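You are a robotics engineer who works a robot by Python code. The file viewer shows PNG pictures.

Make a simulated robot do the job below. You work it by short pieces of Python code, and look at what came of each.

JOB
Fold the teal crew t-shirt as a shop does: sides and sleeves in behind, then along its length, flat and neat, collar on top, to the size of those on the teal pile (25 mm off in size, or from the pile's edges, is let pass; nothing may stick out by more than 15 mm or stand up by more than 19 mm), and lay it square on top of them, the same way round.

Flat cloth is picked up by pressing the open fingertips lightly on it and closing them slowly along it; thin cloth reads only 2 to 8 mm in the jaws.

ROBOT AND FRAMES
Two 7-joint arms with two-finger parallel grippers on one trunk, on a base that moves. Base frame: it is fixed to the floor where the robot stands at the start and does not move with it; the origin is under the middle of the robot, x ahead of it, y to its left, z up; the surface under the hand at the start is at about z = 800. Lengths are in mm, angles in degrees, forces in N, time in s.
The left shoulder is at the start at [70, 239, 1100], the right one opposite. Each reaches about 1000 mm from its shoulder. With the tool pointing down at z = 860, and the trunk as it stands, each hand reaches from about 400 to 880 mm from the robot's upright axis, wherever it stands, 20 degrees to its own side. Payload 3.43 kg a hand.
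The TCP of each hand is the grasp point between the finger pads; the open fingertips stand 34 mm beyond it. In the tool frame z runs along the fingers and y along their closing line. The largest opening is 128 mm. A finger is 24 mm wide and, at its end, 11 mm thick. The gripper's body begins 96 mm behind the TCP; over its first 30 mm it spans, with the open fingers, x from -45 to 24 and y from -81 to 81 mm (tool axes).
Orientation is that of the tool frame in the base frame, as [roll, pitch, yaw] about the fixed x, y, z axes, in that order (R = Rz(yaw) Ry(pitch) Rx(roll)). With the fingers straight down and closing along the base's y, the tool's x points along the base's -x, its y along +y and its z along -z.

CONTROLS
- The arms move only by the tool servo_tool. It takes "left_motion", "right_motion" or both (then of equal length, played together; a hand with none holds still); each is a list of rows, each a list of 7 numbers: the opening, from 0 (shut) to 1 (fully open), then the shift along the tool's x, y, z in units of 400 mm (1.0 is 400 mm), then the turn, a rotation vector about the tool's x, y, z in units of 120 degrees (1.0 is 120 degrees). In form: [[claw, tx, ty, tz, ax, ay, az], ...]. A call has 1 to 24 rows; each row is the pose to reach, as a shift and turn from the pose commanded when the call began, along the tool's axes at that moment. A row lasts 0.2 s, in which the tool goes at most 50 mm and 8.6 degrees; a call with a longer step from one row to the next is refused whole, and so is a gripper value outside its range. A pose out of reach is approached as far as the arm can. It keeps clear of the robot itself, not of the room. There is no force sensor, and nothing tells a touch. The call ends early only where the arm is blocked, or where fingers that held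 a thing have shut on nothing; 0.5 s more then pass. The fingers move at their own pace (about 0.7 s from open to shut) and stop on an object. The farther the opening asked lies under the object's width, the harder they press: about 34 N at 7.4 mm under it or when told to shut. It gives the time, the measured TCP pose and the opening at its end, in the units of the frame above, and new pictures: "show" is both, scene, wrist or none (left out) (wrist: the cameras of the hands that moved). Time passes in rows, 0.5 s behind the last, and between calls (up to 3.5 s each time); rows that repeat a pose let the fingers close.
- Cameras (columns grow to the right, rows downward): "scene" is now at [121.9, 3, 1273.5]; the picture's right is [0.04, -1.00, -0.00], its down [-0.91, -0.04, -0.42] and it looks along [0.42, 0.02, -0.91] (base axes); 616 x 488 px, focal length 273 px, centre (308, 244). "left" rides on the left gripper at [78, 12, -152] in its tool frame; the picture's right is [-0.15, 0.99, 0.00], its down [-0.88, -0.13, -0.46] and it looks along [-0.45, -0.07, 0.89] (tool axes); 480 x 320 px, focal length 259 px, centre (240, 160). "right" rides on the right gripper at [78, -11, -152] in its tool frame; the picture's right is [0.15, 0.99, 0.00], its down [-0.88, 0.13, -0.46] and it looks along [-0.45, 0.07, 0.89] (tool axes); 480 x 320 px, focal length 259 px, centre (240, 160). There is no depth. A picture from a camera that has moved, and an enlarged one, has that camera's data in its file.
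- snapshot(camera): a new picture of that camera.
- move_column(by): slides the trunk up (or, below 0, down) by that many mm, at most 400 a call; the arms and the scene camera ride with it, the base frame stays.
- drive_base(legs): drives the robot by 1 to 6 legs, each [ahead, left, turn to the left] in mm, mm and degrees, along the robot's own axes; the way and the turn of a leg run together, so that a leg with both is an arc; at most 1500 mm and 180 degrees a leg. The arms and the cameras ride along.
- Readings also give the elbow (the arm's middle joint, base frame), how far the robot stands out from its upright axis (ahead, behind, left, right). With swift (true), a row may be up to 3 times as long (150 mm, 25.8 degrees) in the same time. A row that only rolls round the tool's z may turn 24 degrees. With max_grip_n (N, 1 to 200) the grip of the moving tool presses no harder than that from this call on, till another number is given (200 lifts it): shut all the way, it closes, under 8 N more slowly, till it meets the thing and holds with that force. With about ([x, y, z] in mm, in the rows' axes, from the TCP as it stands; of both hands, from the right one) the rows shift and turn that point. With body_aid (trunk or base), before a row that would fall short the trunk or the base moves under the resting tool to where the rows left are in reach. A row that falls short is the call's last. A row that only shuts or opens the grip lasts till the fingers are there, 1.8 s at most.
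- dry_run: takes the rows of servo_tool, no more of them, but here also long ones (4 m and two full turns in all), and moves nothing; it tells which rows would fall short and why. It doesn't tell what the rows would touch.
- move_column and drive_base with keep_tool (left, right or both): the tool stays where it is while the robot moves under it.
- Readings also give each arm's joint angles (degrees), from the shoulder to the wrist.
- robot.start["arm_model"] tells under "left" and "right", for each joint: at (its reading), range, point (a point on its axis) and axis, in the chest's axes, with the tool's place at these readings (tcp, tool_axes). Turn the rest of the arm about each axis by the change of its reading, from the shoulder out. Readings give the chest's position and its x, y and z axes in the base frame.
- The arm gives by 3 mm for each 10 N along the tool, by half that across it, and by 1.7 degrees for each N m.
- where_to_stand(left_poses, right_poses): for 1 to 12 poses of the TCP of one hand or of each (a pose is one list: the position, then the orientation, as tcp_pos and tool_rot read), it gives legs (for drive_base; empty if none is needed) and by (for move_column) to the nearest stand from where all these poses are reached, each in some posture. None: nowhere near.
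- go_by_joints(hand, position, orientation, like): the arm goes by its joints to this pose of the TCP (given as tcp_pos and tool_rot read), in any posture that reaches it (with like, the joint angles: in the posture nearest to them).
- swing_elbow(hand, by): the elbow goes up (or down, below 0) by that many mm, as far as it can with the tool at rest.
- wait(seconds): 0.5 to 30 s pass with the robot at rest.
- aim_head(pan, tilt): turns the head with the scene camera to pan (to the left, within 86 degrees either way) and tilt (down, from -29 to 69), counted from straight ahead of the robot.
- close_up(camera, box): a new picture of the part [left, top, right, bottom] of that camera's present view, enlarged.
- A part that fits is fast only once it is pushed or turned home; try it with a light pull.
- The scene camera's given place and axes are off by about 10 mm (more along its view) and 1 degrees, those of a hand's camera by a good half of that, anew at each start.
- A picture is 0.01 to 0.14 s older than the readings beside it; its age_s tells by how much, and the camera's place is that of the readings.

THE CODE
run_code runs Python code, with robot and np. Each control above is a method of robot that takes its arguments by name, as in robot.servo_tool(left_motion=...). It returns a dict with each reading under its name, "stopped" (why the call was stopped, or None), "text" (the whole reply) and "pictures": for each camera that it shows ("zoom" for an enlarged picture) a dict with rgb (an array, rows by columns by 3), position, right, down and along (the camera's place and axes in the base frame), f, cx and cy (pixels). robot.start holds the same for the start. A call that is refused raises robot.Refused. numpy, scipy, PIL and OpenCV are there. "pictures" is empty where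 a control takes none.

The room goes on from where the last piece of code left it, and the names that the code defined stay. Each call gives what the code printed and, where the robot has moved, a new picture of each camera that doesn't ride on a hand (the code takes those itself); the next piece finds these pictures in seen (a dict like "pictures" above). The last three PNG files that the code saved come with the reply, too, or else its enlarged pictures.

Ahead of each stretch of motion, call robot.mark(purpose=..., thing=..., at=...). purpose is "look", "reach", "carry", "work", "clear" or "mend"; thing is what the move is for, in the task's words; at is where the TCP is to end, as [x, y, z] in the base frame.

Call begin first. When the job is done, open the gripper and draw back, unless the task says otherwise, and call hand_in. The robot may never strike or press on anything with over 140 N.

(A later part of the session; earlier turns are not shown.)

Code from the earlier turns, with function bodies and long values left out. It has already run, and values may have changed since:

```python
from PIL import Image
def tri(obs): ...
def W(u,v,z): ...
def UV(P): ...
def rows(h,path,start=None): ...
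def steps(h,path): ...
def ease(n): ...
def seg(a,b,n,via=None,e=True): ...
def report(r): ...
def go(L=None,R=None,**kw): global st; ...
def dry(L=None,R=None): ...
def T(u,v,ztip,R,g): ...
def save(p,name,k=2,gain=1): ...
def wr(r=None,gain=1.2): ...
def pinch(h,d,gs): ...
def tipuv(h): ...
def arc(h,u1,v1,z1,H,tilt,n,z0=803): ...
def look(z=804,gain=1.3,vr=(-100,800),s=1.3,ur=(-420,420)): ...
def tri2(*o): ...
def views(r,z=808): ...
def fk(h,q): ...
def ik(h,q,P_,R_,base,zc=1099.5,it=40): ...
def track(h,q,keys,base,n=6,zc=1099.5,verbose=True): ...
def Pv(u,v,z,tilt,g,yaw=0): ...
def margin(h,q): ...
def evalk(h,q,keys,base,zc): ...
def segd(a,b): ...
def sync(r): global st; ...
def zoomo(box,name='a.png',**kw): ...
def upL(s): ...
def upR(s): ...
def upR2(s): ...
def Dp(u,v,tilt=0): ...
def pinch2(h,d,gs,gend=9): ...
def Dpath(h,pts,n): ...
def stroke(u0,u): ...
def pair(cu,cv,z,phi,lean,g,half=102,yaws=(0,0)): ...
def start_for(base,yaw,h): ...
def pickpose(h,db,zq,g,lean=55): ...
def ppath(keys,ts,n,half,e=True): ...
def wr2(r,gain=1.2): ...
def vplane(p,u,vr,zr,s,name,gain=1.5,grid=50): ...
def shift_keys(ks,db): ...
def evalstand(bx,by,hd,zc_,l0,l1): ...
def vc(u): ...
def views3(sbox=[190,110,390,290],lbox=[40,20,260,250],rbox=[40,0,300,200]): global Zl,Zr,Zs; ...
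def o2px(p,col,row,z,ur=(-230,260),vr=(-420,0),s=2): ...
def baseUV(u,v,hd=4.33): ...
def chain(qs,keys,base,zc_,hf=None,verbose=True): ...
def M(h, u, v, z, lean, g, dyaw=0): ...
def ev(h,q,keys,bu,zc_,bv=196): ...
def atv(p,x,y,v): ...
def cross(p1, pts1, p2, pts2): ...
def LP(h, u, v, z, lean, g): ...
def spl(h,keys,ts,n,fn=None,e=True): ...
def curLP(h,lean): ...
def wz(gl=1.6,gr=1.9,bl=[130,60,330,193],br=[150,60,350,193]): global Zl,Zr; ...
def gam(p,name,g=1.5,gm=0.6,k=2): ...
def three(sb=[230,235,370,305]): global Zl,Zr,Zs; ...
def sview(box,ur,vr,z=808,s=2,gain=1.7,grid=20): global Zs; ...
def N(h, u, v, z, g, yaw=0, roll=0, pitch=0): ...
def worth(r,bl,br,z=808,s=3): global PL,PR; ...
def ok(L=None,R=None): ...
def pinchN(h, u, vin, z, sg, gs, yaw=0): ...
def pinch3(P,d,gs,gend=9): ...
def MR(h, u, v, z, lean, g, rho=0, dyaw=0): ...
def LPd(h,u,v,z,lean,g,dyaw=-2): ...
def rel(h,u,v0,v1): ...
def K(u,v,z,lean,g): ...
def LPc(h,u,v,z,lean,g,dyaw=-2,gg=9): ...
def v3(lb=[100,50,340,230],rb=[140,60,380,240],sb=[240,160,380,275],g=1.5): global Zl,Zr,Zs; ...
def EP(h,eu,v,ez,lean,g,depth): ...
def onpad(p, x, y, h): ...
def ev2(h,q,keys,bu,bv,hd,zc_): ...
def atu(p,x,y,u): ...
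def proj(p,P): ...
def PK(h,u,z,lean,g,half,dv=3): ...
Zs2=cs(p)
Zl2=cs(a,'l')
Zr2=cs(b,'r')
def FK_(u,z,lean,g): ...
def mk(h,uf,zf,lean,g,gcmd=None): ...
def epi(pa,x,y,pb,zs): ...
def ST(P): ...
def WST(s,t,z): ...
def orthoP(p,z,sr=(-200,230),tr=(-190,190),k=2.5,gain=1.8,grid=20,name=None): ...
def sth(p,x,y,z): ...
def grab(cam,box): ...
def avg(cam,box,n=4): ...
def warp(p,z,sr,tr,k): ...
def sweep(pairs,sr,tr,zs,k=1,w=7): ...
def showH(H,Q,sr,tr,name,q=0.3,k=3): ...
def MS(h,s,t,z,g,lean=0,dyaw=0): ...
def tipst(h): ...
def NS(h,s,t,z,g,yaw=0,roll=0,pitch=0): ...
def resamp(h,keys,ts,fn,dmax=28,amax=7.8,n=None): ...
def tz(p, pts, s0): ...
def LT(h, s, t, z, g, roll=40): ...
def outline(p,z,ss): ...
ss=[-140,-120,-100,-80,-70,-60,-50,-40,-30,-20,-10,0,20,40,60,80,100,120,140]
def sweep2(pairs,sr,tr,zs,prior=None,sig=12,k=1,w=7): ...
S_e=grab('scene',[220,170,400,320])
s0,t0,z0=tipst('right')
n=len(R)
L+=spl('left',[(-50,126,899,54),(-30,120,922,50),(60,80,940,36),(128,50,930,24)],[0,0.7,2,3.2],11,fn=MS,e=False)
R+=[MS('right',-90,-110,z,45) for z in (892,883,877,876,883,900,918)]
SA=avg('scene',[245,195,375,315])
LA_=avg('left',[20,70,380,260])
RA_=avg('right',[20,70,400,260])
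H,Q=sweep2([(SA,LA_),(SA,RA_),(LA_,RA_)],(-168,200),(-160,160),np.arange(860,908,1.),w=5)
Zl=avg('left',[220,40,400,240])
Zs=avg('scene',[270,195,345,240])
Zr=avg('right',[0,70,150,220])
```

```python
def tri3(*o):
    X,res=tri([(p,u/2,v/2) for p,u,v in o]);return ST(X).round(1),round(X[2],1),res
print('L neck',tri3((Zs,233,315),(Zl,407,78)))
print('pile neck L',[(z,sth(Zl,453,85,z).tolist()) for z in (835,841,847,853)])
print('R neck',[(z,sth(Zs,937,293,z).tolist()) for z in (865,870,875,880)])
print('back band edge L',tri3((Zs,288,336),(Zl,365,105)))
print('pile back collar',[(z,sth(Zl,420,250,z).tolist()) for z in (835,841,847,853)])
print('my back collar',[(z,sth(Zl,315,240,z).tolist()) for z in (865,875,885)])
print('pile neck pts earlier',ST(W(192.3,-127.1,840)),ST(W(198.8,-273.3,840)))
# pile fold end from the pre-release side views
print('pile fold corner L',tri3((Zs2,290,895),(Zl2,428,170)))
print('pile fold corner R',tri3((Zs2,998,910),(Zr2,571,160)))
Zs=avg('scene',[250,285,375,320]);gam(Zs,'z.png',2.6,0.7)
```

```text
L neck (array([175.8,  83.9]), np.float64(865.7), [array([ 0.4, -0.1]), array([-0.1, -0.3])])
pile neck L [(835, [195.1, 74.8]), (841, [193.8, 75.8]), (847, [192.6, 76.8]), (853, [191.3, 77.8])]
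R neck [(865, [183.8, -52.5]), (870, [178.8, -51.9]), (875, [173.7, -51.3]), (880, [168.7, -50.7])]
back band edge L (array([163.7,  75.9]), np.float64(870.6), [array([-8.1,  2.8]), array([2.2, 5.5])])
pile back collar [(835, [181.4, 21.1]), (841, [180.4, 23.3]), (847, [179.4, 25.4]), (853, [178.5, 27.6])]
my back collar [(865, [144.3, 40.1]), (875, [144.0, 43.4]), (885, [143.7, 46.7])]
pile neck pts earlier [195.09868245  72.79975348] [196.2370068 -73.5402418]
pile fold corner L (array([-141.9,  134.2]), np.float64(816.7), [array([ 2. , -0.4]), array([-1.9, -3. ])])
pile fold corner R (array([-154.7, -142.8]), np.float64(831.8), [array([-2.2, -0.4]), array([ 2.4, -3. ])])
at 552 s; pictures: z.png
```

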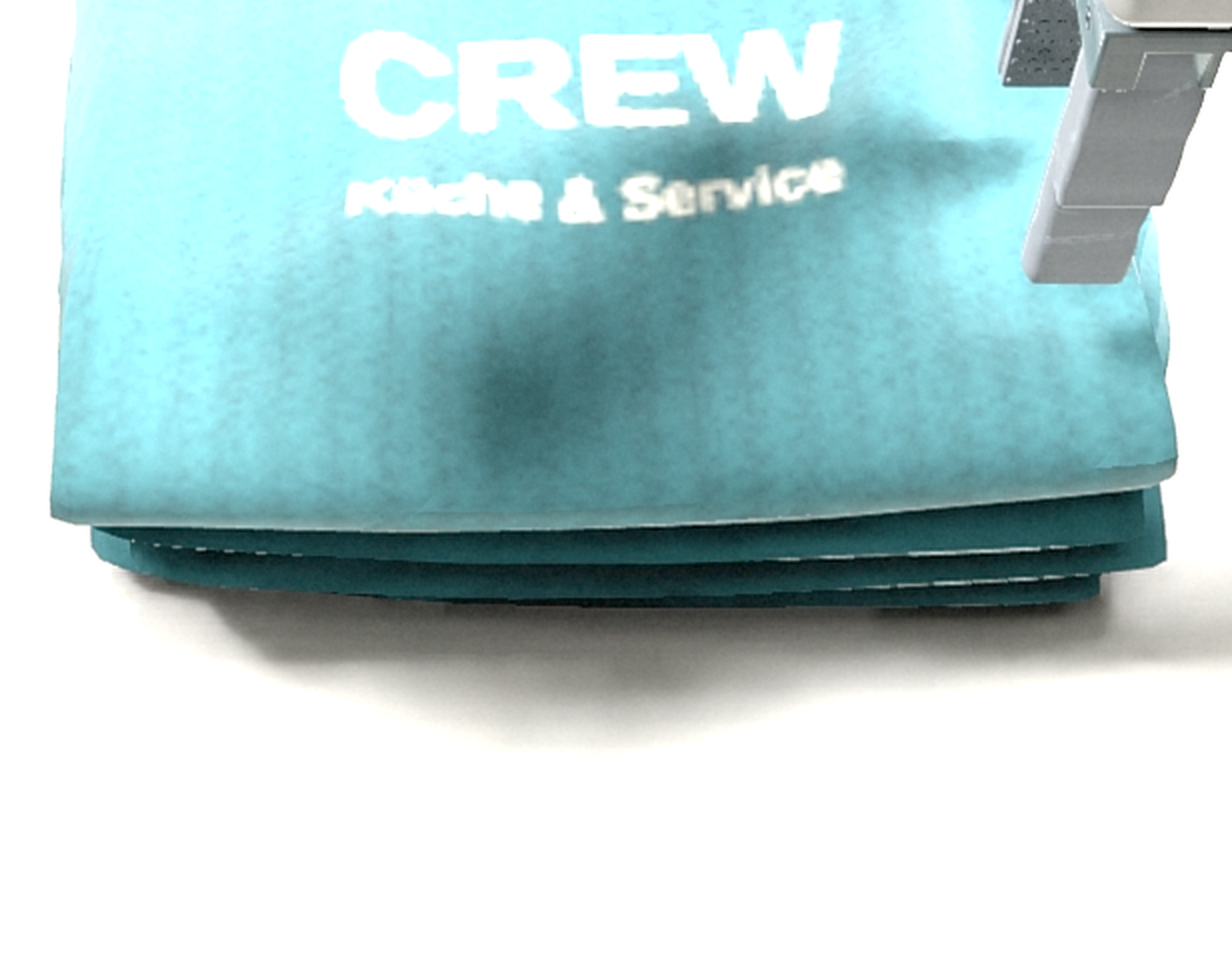

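```python
L=spl('left',[(128,50,930,24),(85,100,975,80),(0,165,1000,128)],[0,1,2],9,fn=MS)
R=spl('right',[(-90,-110,918,45),(-60,-135,968,90),(0,-165,1000,128)],[0,1,2],9,fn=MS)
print(ok(L,R))
robot.mark(purpose='clear',thing='teal crew t-shirt',at=list(map(float,R[-1][0])))
r=go(L,R)
SA=avg('scene',[245,195,375,315],6);LA_=avg('left',[90,80,390,260],6);RA_=avg('right',[100,80,400,260],6)
H,Q=sweep2([(SA,LA_),(SA,RA_),(LA_,RA_)],(-168,200),(-160,160),np.arange(860,908,1.),w=5)
showH(H,Q,(-168,200),(-160,160),'a.png',q=0.2)
S_f=grab('scene',[220,170,400,320]);orthoP(S_f,875,name='z.png')
for nm,p_ in (('l',LA_),('r',RA_)): gam(p_,nm+'.png',1.6,0.9)
Image.fromarray(np.vstack([np.array(Image.open('l.png'))[60:520],np.array(Image.open('r.png'))[60:520]])).save('b.png')
print([[float(x) for x in b] for b in outline(S_f,872,ss)])
```

```text
[(np.float64(29.6), np.float64(0.0)), (np.float64(20.4), np.float64(0.0))]
every row is in reach
True
left tip uvz [ -6.1 -42. ] 999.6 err [ 0.1  0.  -0.4] ang 0.3 grip 128.0 J [89.1, 34.9, -89.8, 107.6, 89.0, -90.0, -16.8]
right tip uvz [   6.7 -371.1] 999.6 err [ 0.5  0.8 -0.4] ang 0.2 grip 128.0 J [86.7, 39.1, -86.5, 108.1, 87.8, -91.9, -21.9]
t 554.2 stopped None base [-39.4, -586.0, 5.7] chest [-32.4, -582.3, 1279.0]
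[[-140.0, 139.2, -140.5], [-120.0, 140.0, -141.0], [-100.0, 141.5, -142.0], [-80.0, 143.2, -142.2], [-70.0, 144.8, -140.8], [-60.0, 145.0, -138.5], [-50.0, 145.2, -140.2], [-40.0, 146.0, -143.2], [-30.0, 146.2, -143.2], [-20.0, 146.0, -142.8], [-10.0, 146.2, -142.8], [0.0, 148.0, -142.0], [20.0, 149.0, -139.8], [40.0, 149.8, -136.2], [60.0, 150.2, -132.0], [80.0, 149.5, -132.5], [100.0, 148.2, -132.0], [120.0, 146.5, -130.8], [140.0, 146.2, -128.2]]
at 554 s; pictures: scene, l.png, r.png, b.png
```

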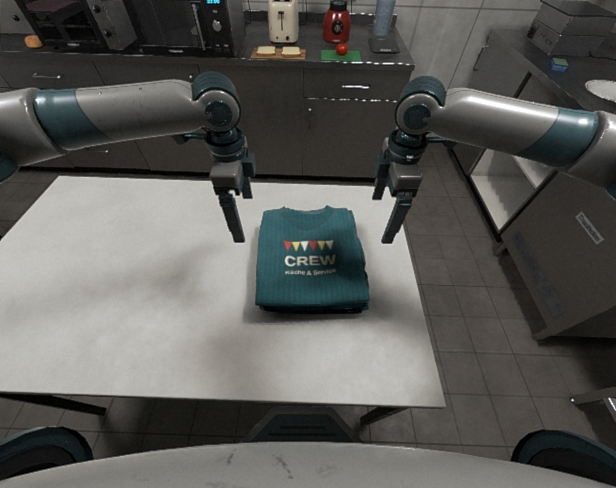

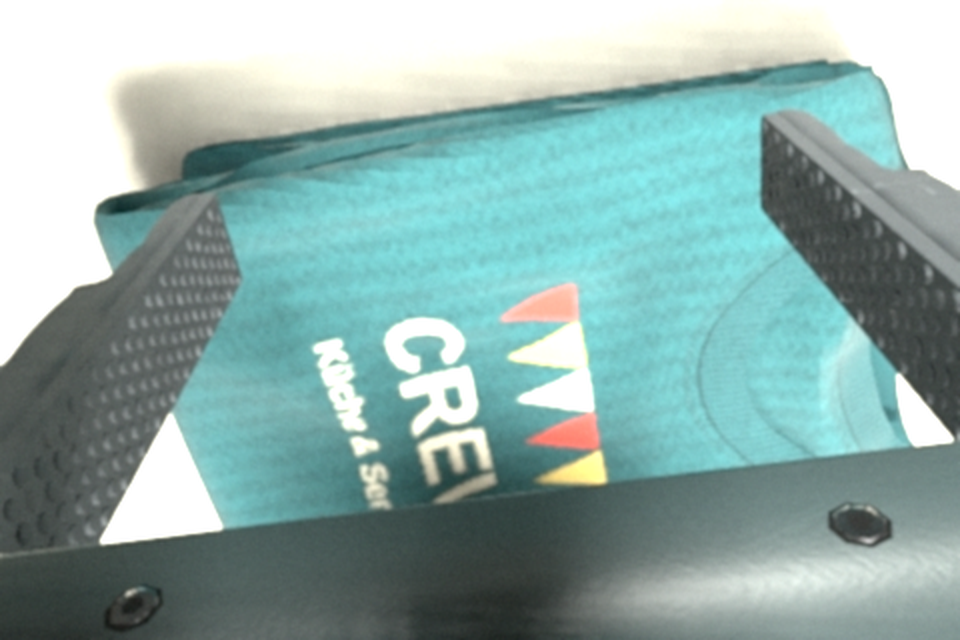

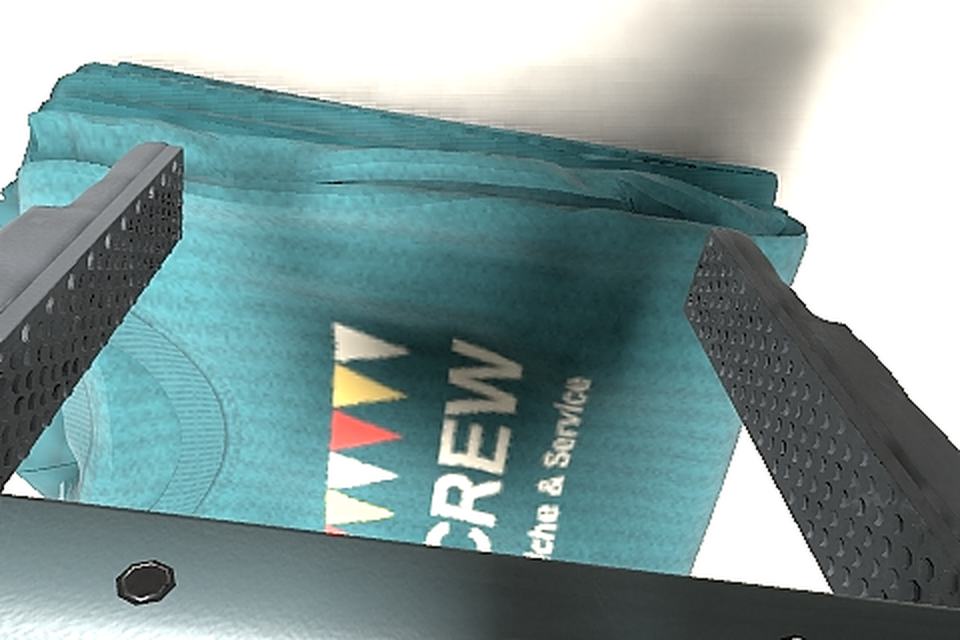

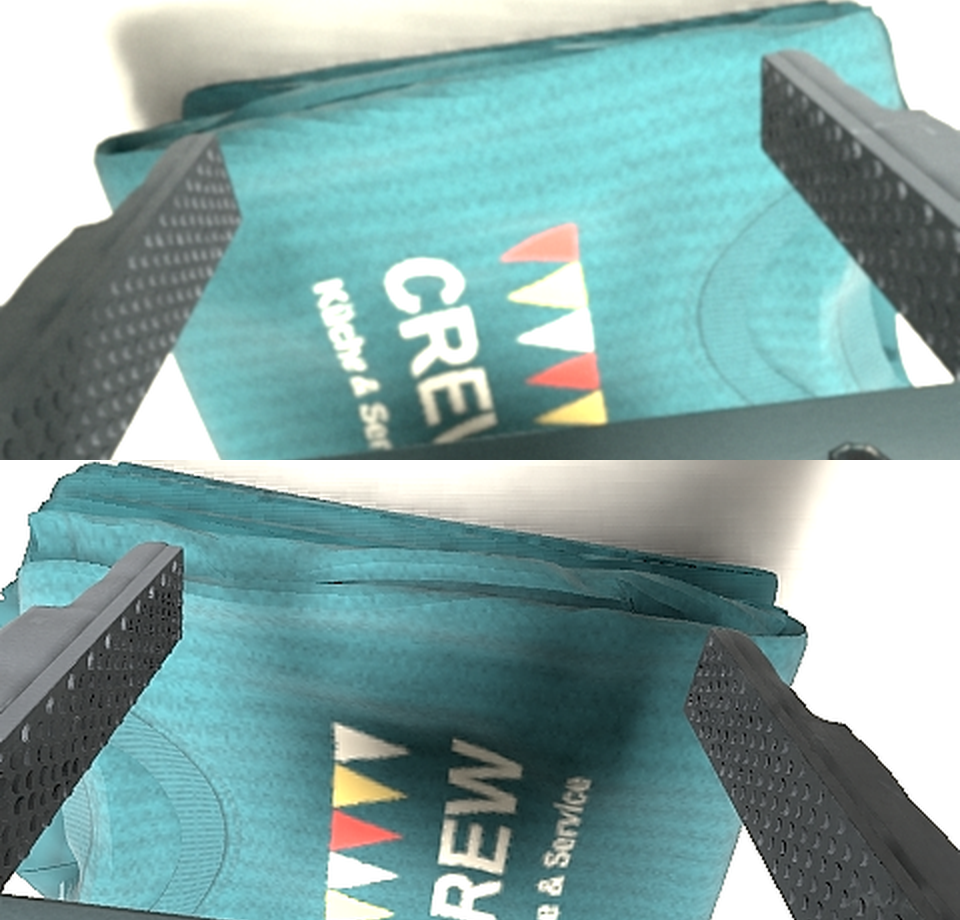

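```python
showH(H,Q,(-168,200),(-160,160),'a.png',q=0.2)
orthoP(S_f,875,name='z.png')
m=(Q>0.4);m[:40]=False;m[:,:20]=False;m[:,-28:]=False
print('top percentiles',np.percentile(H[m],[5,25,50,75,95,99]))
ssf=list(range(-145,141,5));o=np.array([[float(x) for x in b] for b in outline(S_f,874,ssf)])
for a in (0,1,1.5,2,2.5,3): 
    k=np.tan(np.radians(a));print(a,round((o[:,1]-k*o[:,0]).max()-(o[:,2]-k*o[:,0]).min(),1))
for s0 in (-60,-20,20,60,100):
    print('s',s0,'z=850..900')
    print('  L sil cam',tz(LA_,[(100,205),(180,180),(300,150),(420,128),(560,112),(620,98),(720,80),(800,80),(860,70)],s0))
    print('  R hem cam',tz(RA_,[(35,112),(130,120),(220,137),(320,148),(420,150),(520,160),(620,172),(700,190),(800,228)],s0))
    print('  R top cam',tz(RA_,[(190,182),(300,187),(400,190),(500,198),(600,210),(700,225)],s0))
    i=np.argmin(abs(o[:,0]-s0));print('  scene z=874',o[i])
```

```text
top percentiles [872. 876. 882. 885. 890. 892.]
0 292.6
1 291.0
1.5 290.4
2 290.0
2.5 289.7
3 289.9
s -60 z=850..900
  L sil cam [142.6, 145.3, 148.0, 150.8, 153.5, 156.2]
  R hem cam [-138.9, -142.1, -145.3, -148.5, -151.7, -154.9]
  R top cam [-120.7, -124.5, -128.2, -131.9, -135.7, -139.4]
  scene z=874 [ -60.   144.5 -138.2]
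s -20 z=850..900
  L sil cam [143.3, 146.1, 148.9, 151.7, 154.5, 157.3]
  R hem cam [-137.1, -140.3, -143.5, -146.8, -150.0, -153.3]
  R top cam [-118.9, -122.7, -126.5, -130.3, -134.1, -137.9]
  scene z=874 [ -20.   145.8 -142.2]
s 20 z=850..900
  L sil cam [141.9, 144.7, 147.5, 150.3, 153.1, 155.9]
  R hem cam [-133.7, -136.9, -140.2, -143.4, -146.7, -149.9]
  R top cam [-115.5, -119.2, -123.0, -126.8, -130.6, -134.4]
  scene z=874 [  20.   148.5 -139.2]
s 60 z=850..900
  L sil cam [143.9, 146.7, 149.5, 152.3, 155.1, 157.9]
  R hem cam [-129.1, -132.4, -135.8, -139.1, -142.5, -145.8]
  R top cam [-110.3, -114.1, -117.9, -121.8, -125.6, -129.4]
  scene z=874 [  60.   149.8 -131.5]
s 100 z=850..900
  L sil cam [144.0, 146.3, 148.7, 151.0, 153.4, 155.7]
  R hem cam [-127.9, -131.5, -135.0, -138.6, -142.1, -145.7]
  R top cam [-105.8, -109.6, nan, nan, nan, nan]
  scene z=874 [ 100.   148.  -131.2]
at 554 s; pictures: a.png, z.png
```

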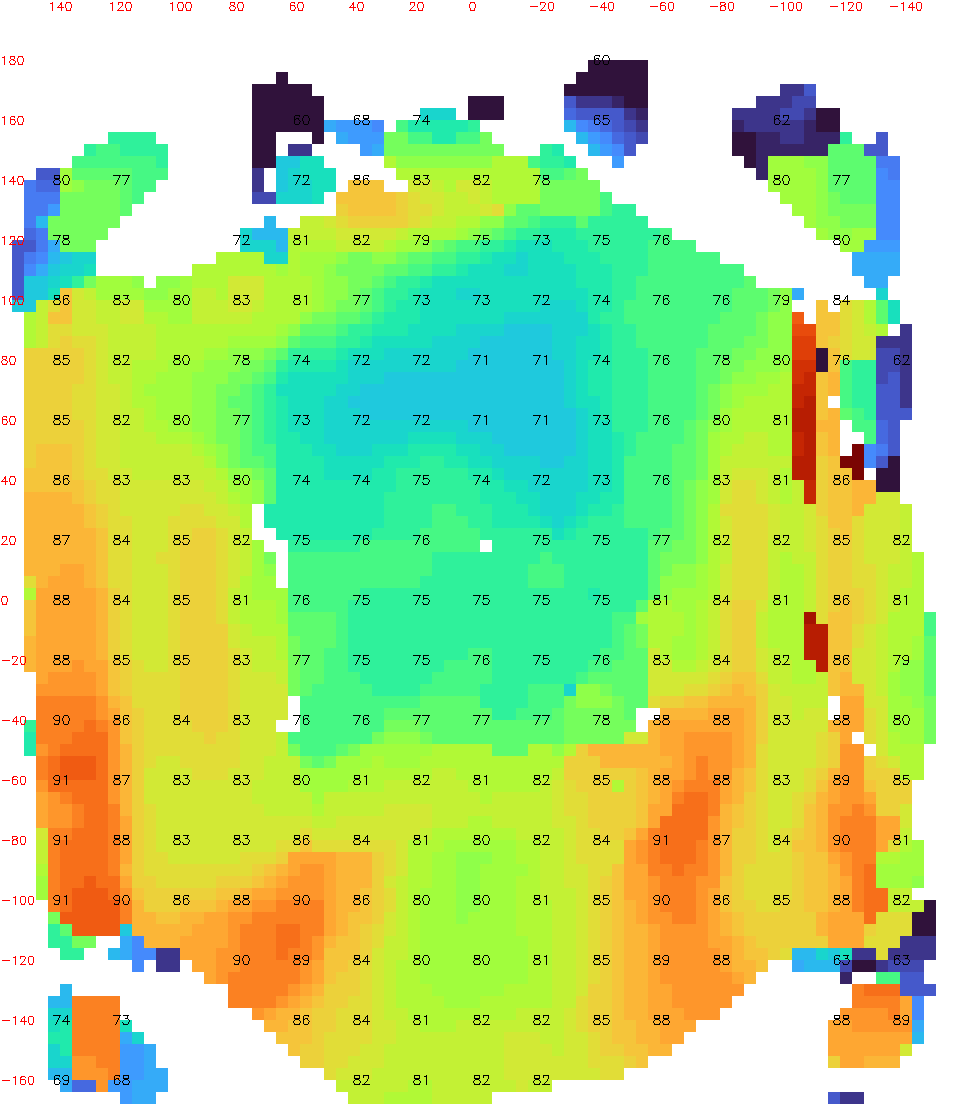

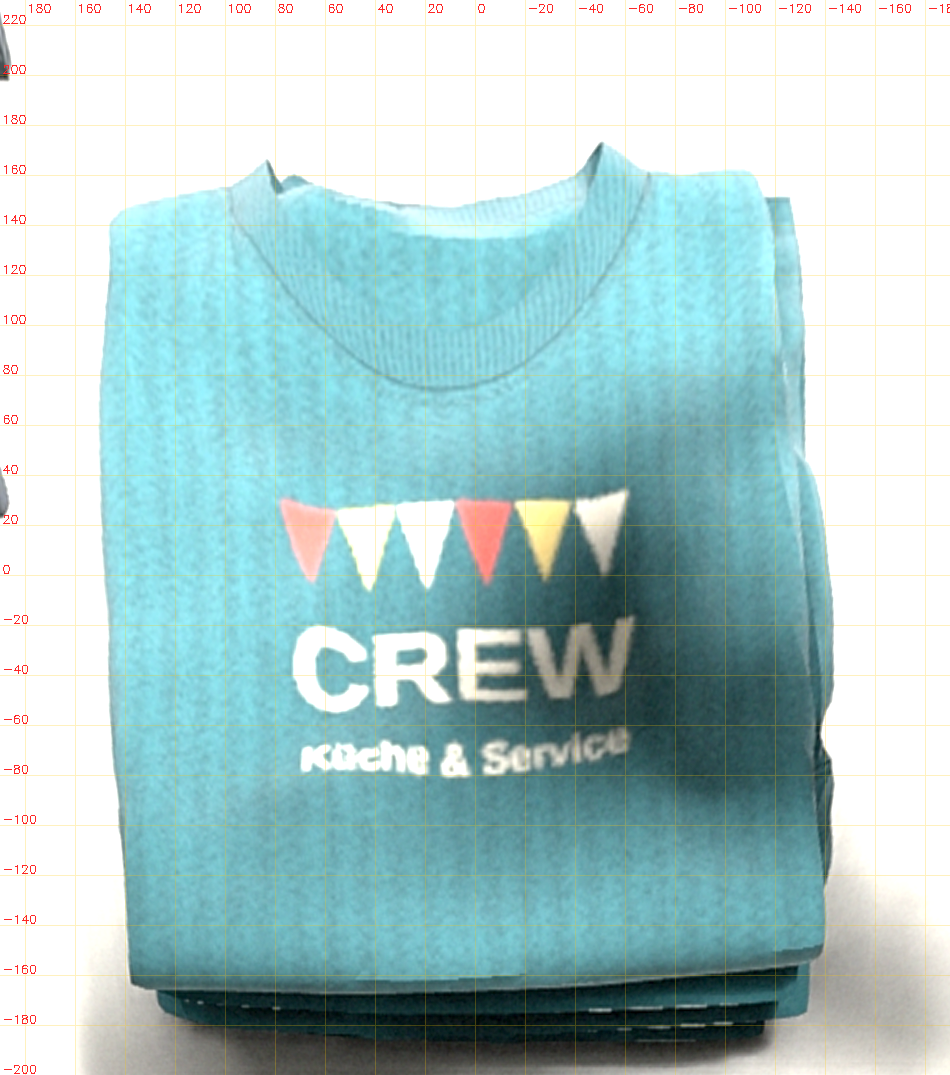

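```python
L=spl('left',[(0,165,1000,128),(18,174,920,90),(25,172,868,80),(25,164,863,80)],[0,1.5,2.7,3.1],8,fn=MS,e=False)
L+=[MS('left',25,t,863,80) for t in (156,150,146,145,151,163)]
L+=spl('left',[(25,163,863,80),(24,176,880,84),(15,176,940,105),(0,170,1000,128)],[0,0.7,1.7,2.8],7,fn=MS,e=False)
print(len(L),robot.dry_run(left_motion=rows('left',L))['text'])
robot.mark(purpose='work',thing='tuck in the left side of the teal crew t-shirt',at=list(map(float,L[11][0])))
r=go(L[:12],None)
Zs=grab('scene',[220,170,400,320]);Image.fromarray(np.hstack([orthoP(S_f,875,k=2),orthoP(Zs,875,k=2)])).save('z.png')
Zl=grab('left',[60,50,420,250]);gam(Zl,'a.png',1.5,0.9)
```

```text
21 every row is in reach
left tip uvz [ 19.5 -60.6] 862.6 err [-0.3  0.4 -0.4] ang 0.4 grip 79.9 J [77.6, 30.0, -94.7, 97.7, 77.3, -80.8, -20.3]
right tip uvz [   6.8 -371.1] 999.8 err [ 0.6  0.8 -0.2] ang 0.2 grip 128.0 J [86.5, 39.1, -86.7, 108.1, 87.5, -91.7, -21.9]
t 556.9 stopped None base [-39.4, -586.0, 5.7] chest [-32.3, -582.4, 1281.8]
at 557 s; pictures: scene, z.png, a.png
```

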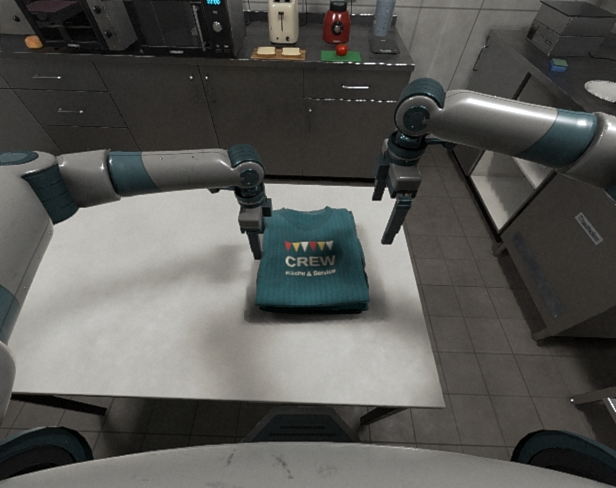

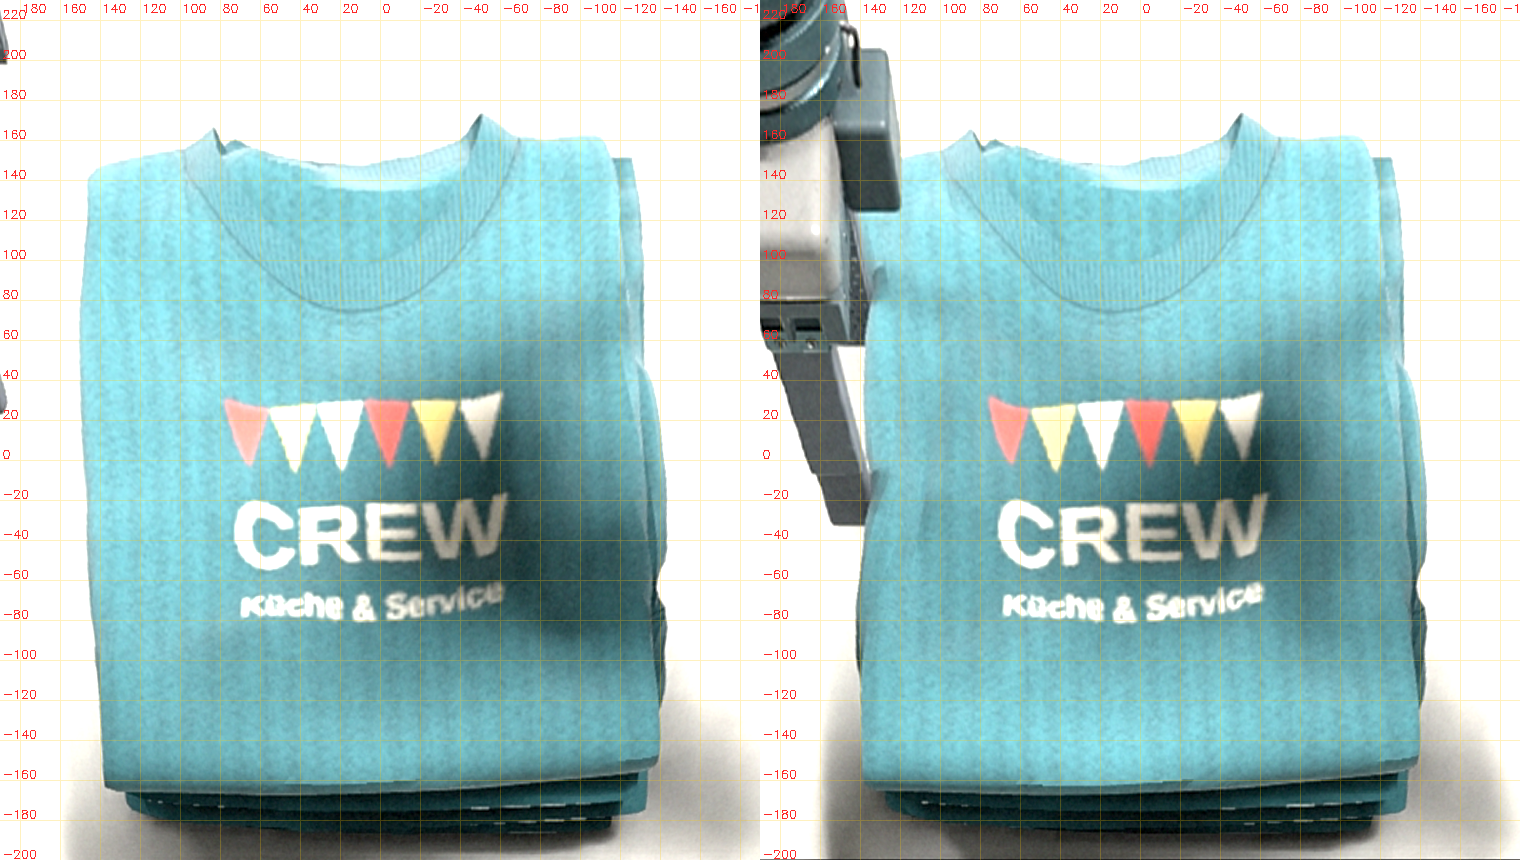

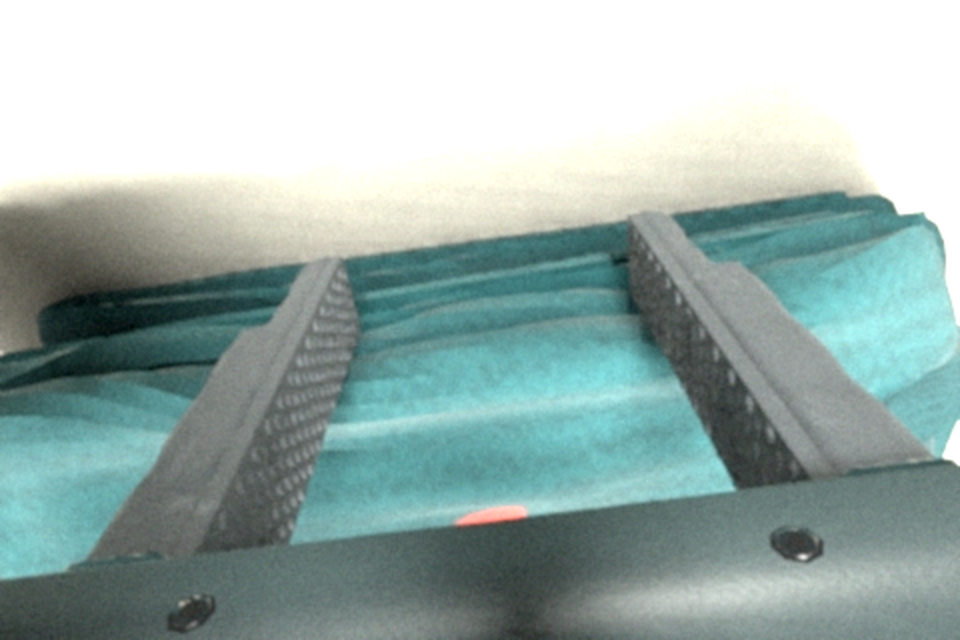

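```python
L2=L[12:]
robot.mark(purpose='clear',thing='teal crew t-shirt',at=list(map(float,L2[-1][0])))
r=go(L2,None)
SA=avg('scene',[245,195,375,315],6);LA_=avg('left',[90,80,390,260],6);RA_=avg('right',[100,80,400,260],6)
H,Q=sweep2([(SA,LA_),(SA,RA_),(LA_,RA_)],(-168,200),(-160,160),np.arange(860,912,1.),w=5)
showH(H,Q,(-168,200),(-160,160),'a.png',q=0.2)
S_g=grab('scene',[220,170,400,320]);Image.fromarray(np.hstack([orthoP(S_f,875,k=2),orthoP(S_g,875,k=2)])).save('z.png')
gam(LA_,'b.png',1.5,0.9)
print([[float(x) for x in b] for b in outline(S_g,872,ss)])
m=(Q>0.4);m[:40]=False;m[:,:20]=False;m[:,-28:]=False
print('top percentiles',np.percentile(H[m],[5,25,50,75,95,99]))
```

```text
left tip uvz [ -6.1 -37.1] 999.6 err [ 0.1  0.1 -0.4] ang 0.2 grip 128.0 J [88.4, 35.7, -89.2, 108.0, 88.4, -90.1, -17.3]
right tip uvz [   6.7 -370.9] 999.8 err [ 0.5  1.  -0.2] ang 0.2 grip 128.0 J [86.6, 39.1, -86.6, 108.1, 87.5, -91.8, -21.9]
t 559.4 stopped None base [-39.4, -586.0, 5.7] chest [-32.5, -582.2, 1281.3]
[[-140.0, 139.0, -140.5], [-120.0, 139.8, -141.0], [-100.0, 140.8, -142.2], [-80.0, 142.2, -142.5], [-70.0, 143.0, -140.8], [-60.0, 142.8, -138.5], [-50.0, 141.8, -140.5], [-40.0, 142.0, -143.2], [-30.0, 142.2, -143.0], [-20.0, 141.0, -142.8], [-10.0, 141.0, -143.0], [0.0, 141.5, -141.8], [20.0, 144.0, -140.0], [40.0, 144.2, -135.5], [60.0, 144.8, -132.0], [80.0, 143.5, -132.0], [100.0, 145.2, -131.8], [120.0, 145.2, -130.2], [140.0, 144.5, -128.0]]
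top percentiles [871. 875. 882. 886. 891. 897.]
at 559 s; pictures: scene, a.png, z.png, b.png
```

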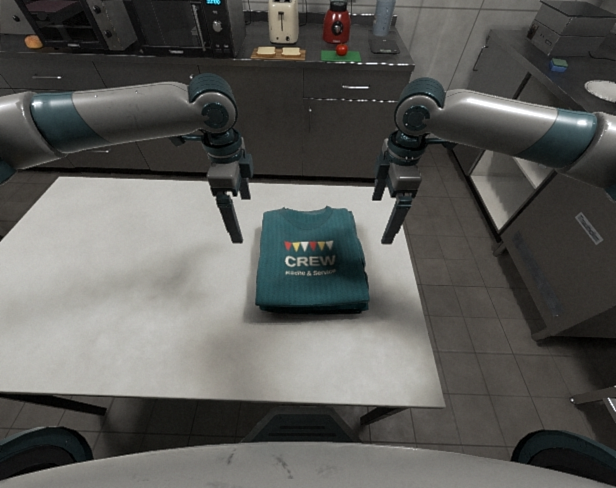

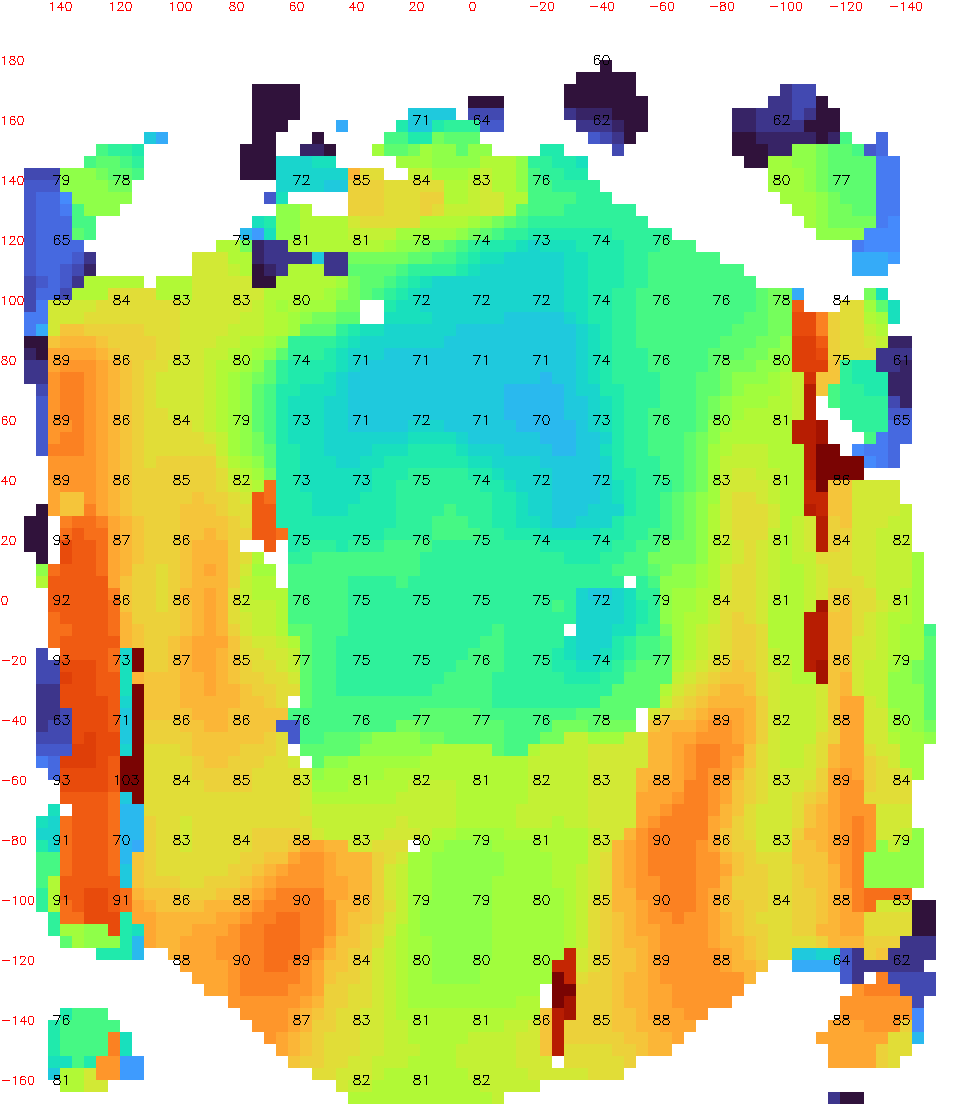

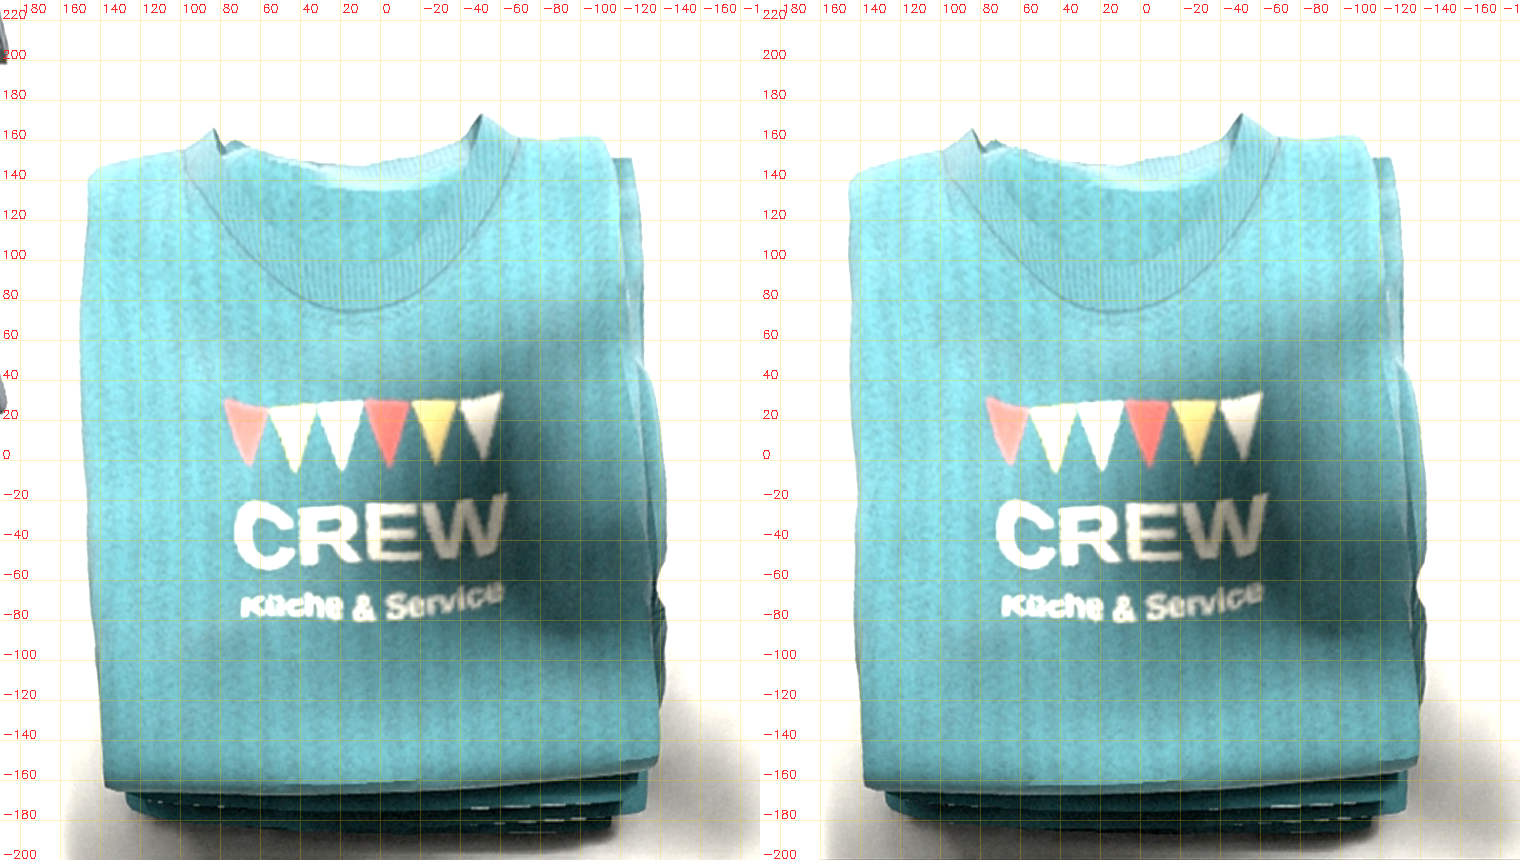

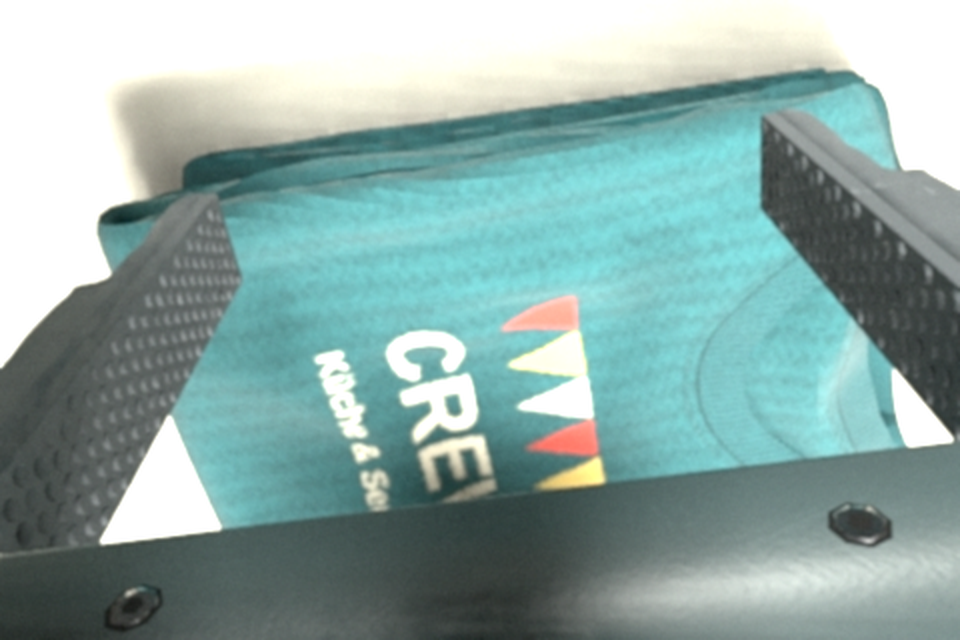

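```python
Zr=avg('right',[130,100,250,180],6);gam(Zr,'b.png',1.8,0.9)
Zs=avg('scene',[335,200,380,275],6);gam(Zs,'z.png',1.9,0.9)
H3,Q3=sweep2([(Zs,Zr)],(-20,160),(-150,-70),np.arange(860,912,1.),w=3)
showH(H3,Q3,(-20,160),(-150,-70),'a.png',q=0.3,k=5)
```

```text
at 559 s; pictures: b.png, z.png, a.png
```

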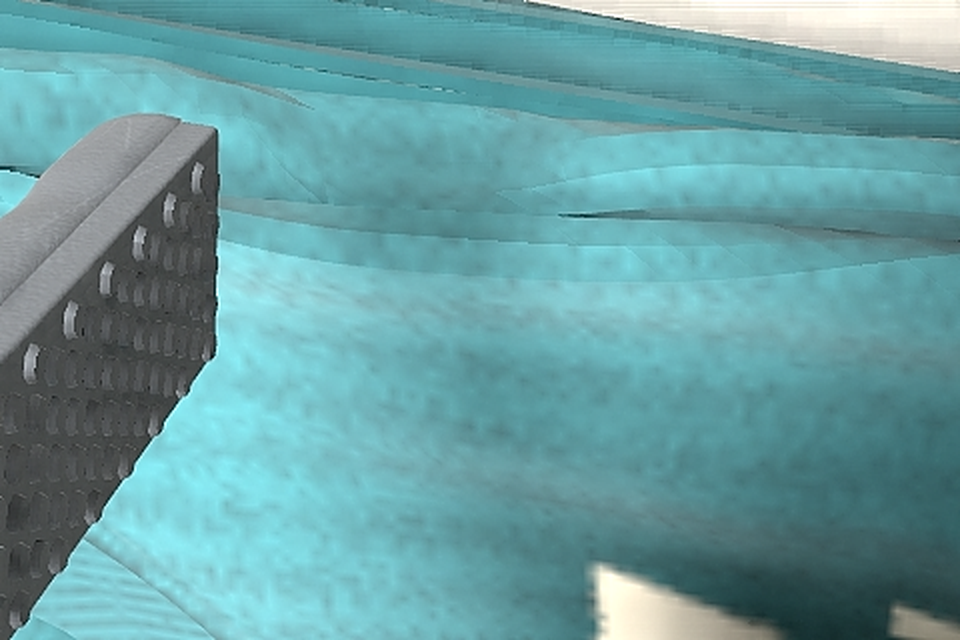

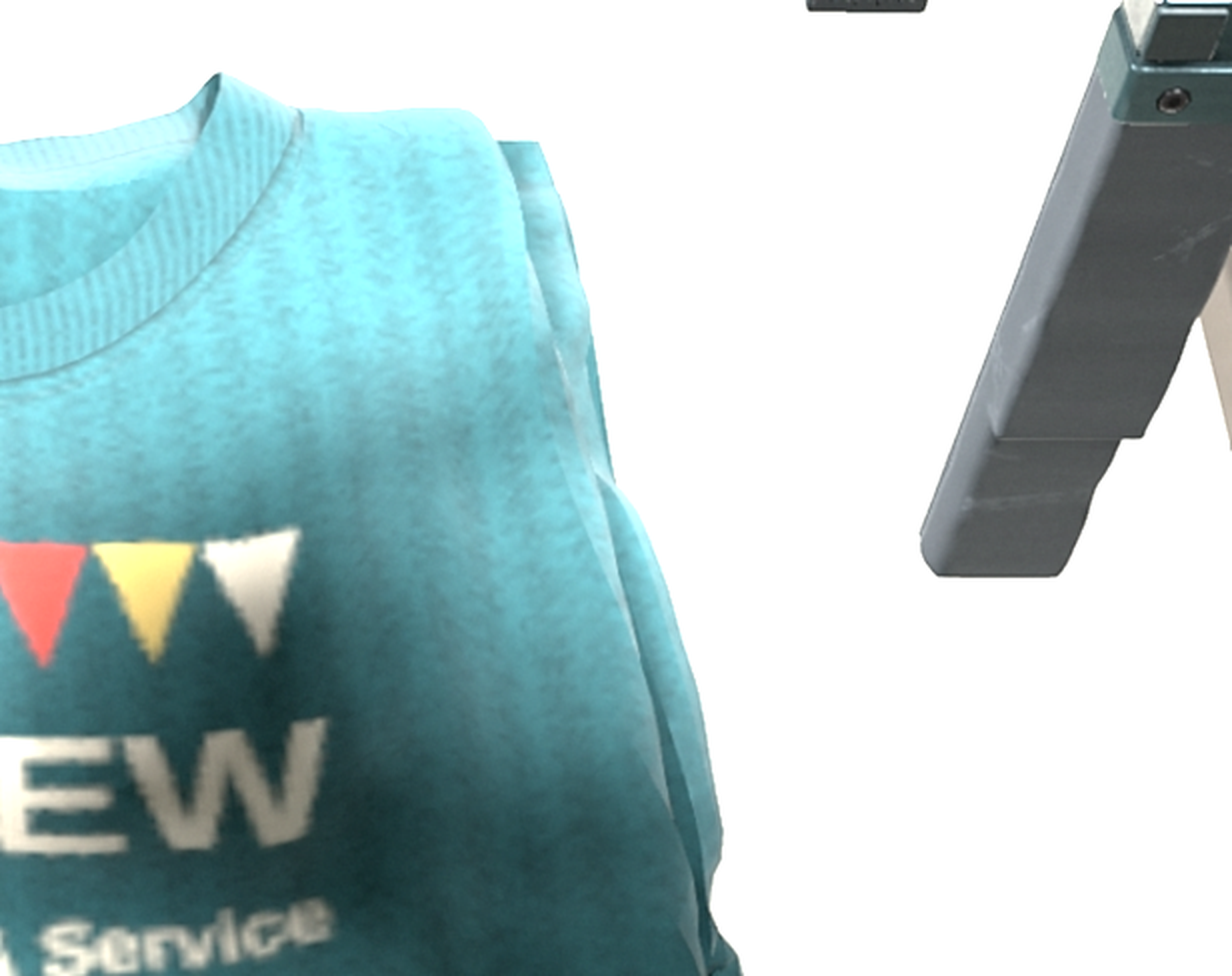

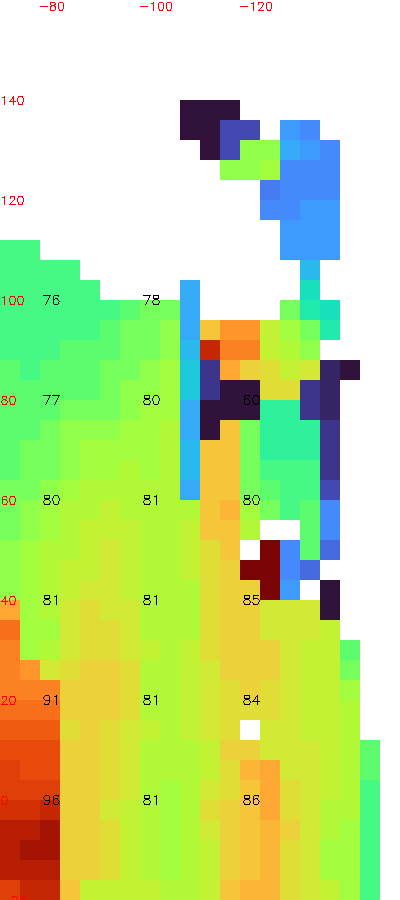

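```python
L=spl('left',[(0,170,1000,128),(-110,275,1040,128)],[0,1],7,fn=MS)
R=spl('right',[(0,-165,1000,128),(-110,-275,1040,128)],[0,1],7,fn=MS)
print(ok(L,R))
robot.mark(purpose='clear',thing='teal crew t-shirt',at=list(map(float,R[-1][0])))
r=go(L,R)
S_h=grab('scene',[220,170,400,320]);gam(S_h,'z.png',1.6,0.85)
print([[float(x) for x in b] for b in outline(S_h,872,ss)])
a=grab('left',[120,110,380,250]);b=grab('right',[100,110,360,250]);gam(a,'a.png',1.4,0.9);gam(b,'b.png',1.6,0.9)
```

```text
[(np.float64(30.6), np.float64(0.0)), (np.float64(31.3), np.float64(0.0))]
every row is in reach
True
left tip uvz [-119.9   63.8] 1039.8 err [ 0.   0.1 -0.2] ang 0.3 grip 128.0 J [92.0, 55.2, -86.9, 129.9, 93.7, -92.6, -14.7]
right tip uvz [ -99.4 -484.5] 1039.9 err [ 0.2  1.3 -0.1] ang 0.3 grip 128.0 J [88.7, 59.8, -82.8, 128.3, 92.9, -94.9, -22.2]
t 561.4 stopped None base [-39.4, -586.0, 5.7] chest [-33.8, -582.4, 1281.0]
[[-140.0, 139.2, -140.5], [-120.0, 140.0, -141.0], [-100.0, 140.8, -142.2], [-80.0, 142.2, -142.2], [-70.0, 142.5, -141.0], [-60.0, 142.5, -138.8], [-50.0, 142.0, -140.8], [-40.0, 141.8, -143.5], [-30.0, 142.0, -143.2], [-20.0, 140.8, -143.2], [-10.0, 140.8, -143.2], [0.0, 141.2, -142.0], [20.0, 143.8, -139.8], [40.0, 144.2, -136.0], [60.0, 144.8, -132.2], [80.0, 143.2, -132.2], [100.0, 145.0, -132.0], [120.0, 145.0, -130.5], [140.0, 144.8, -128.0]]
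at 561 s; pictures: scene, z.png, a.png, b.png
```

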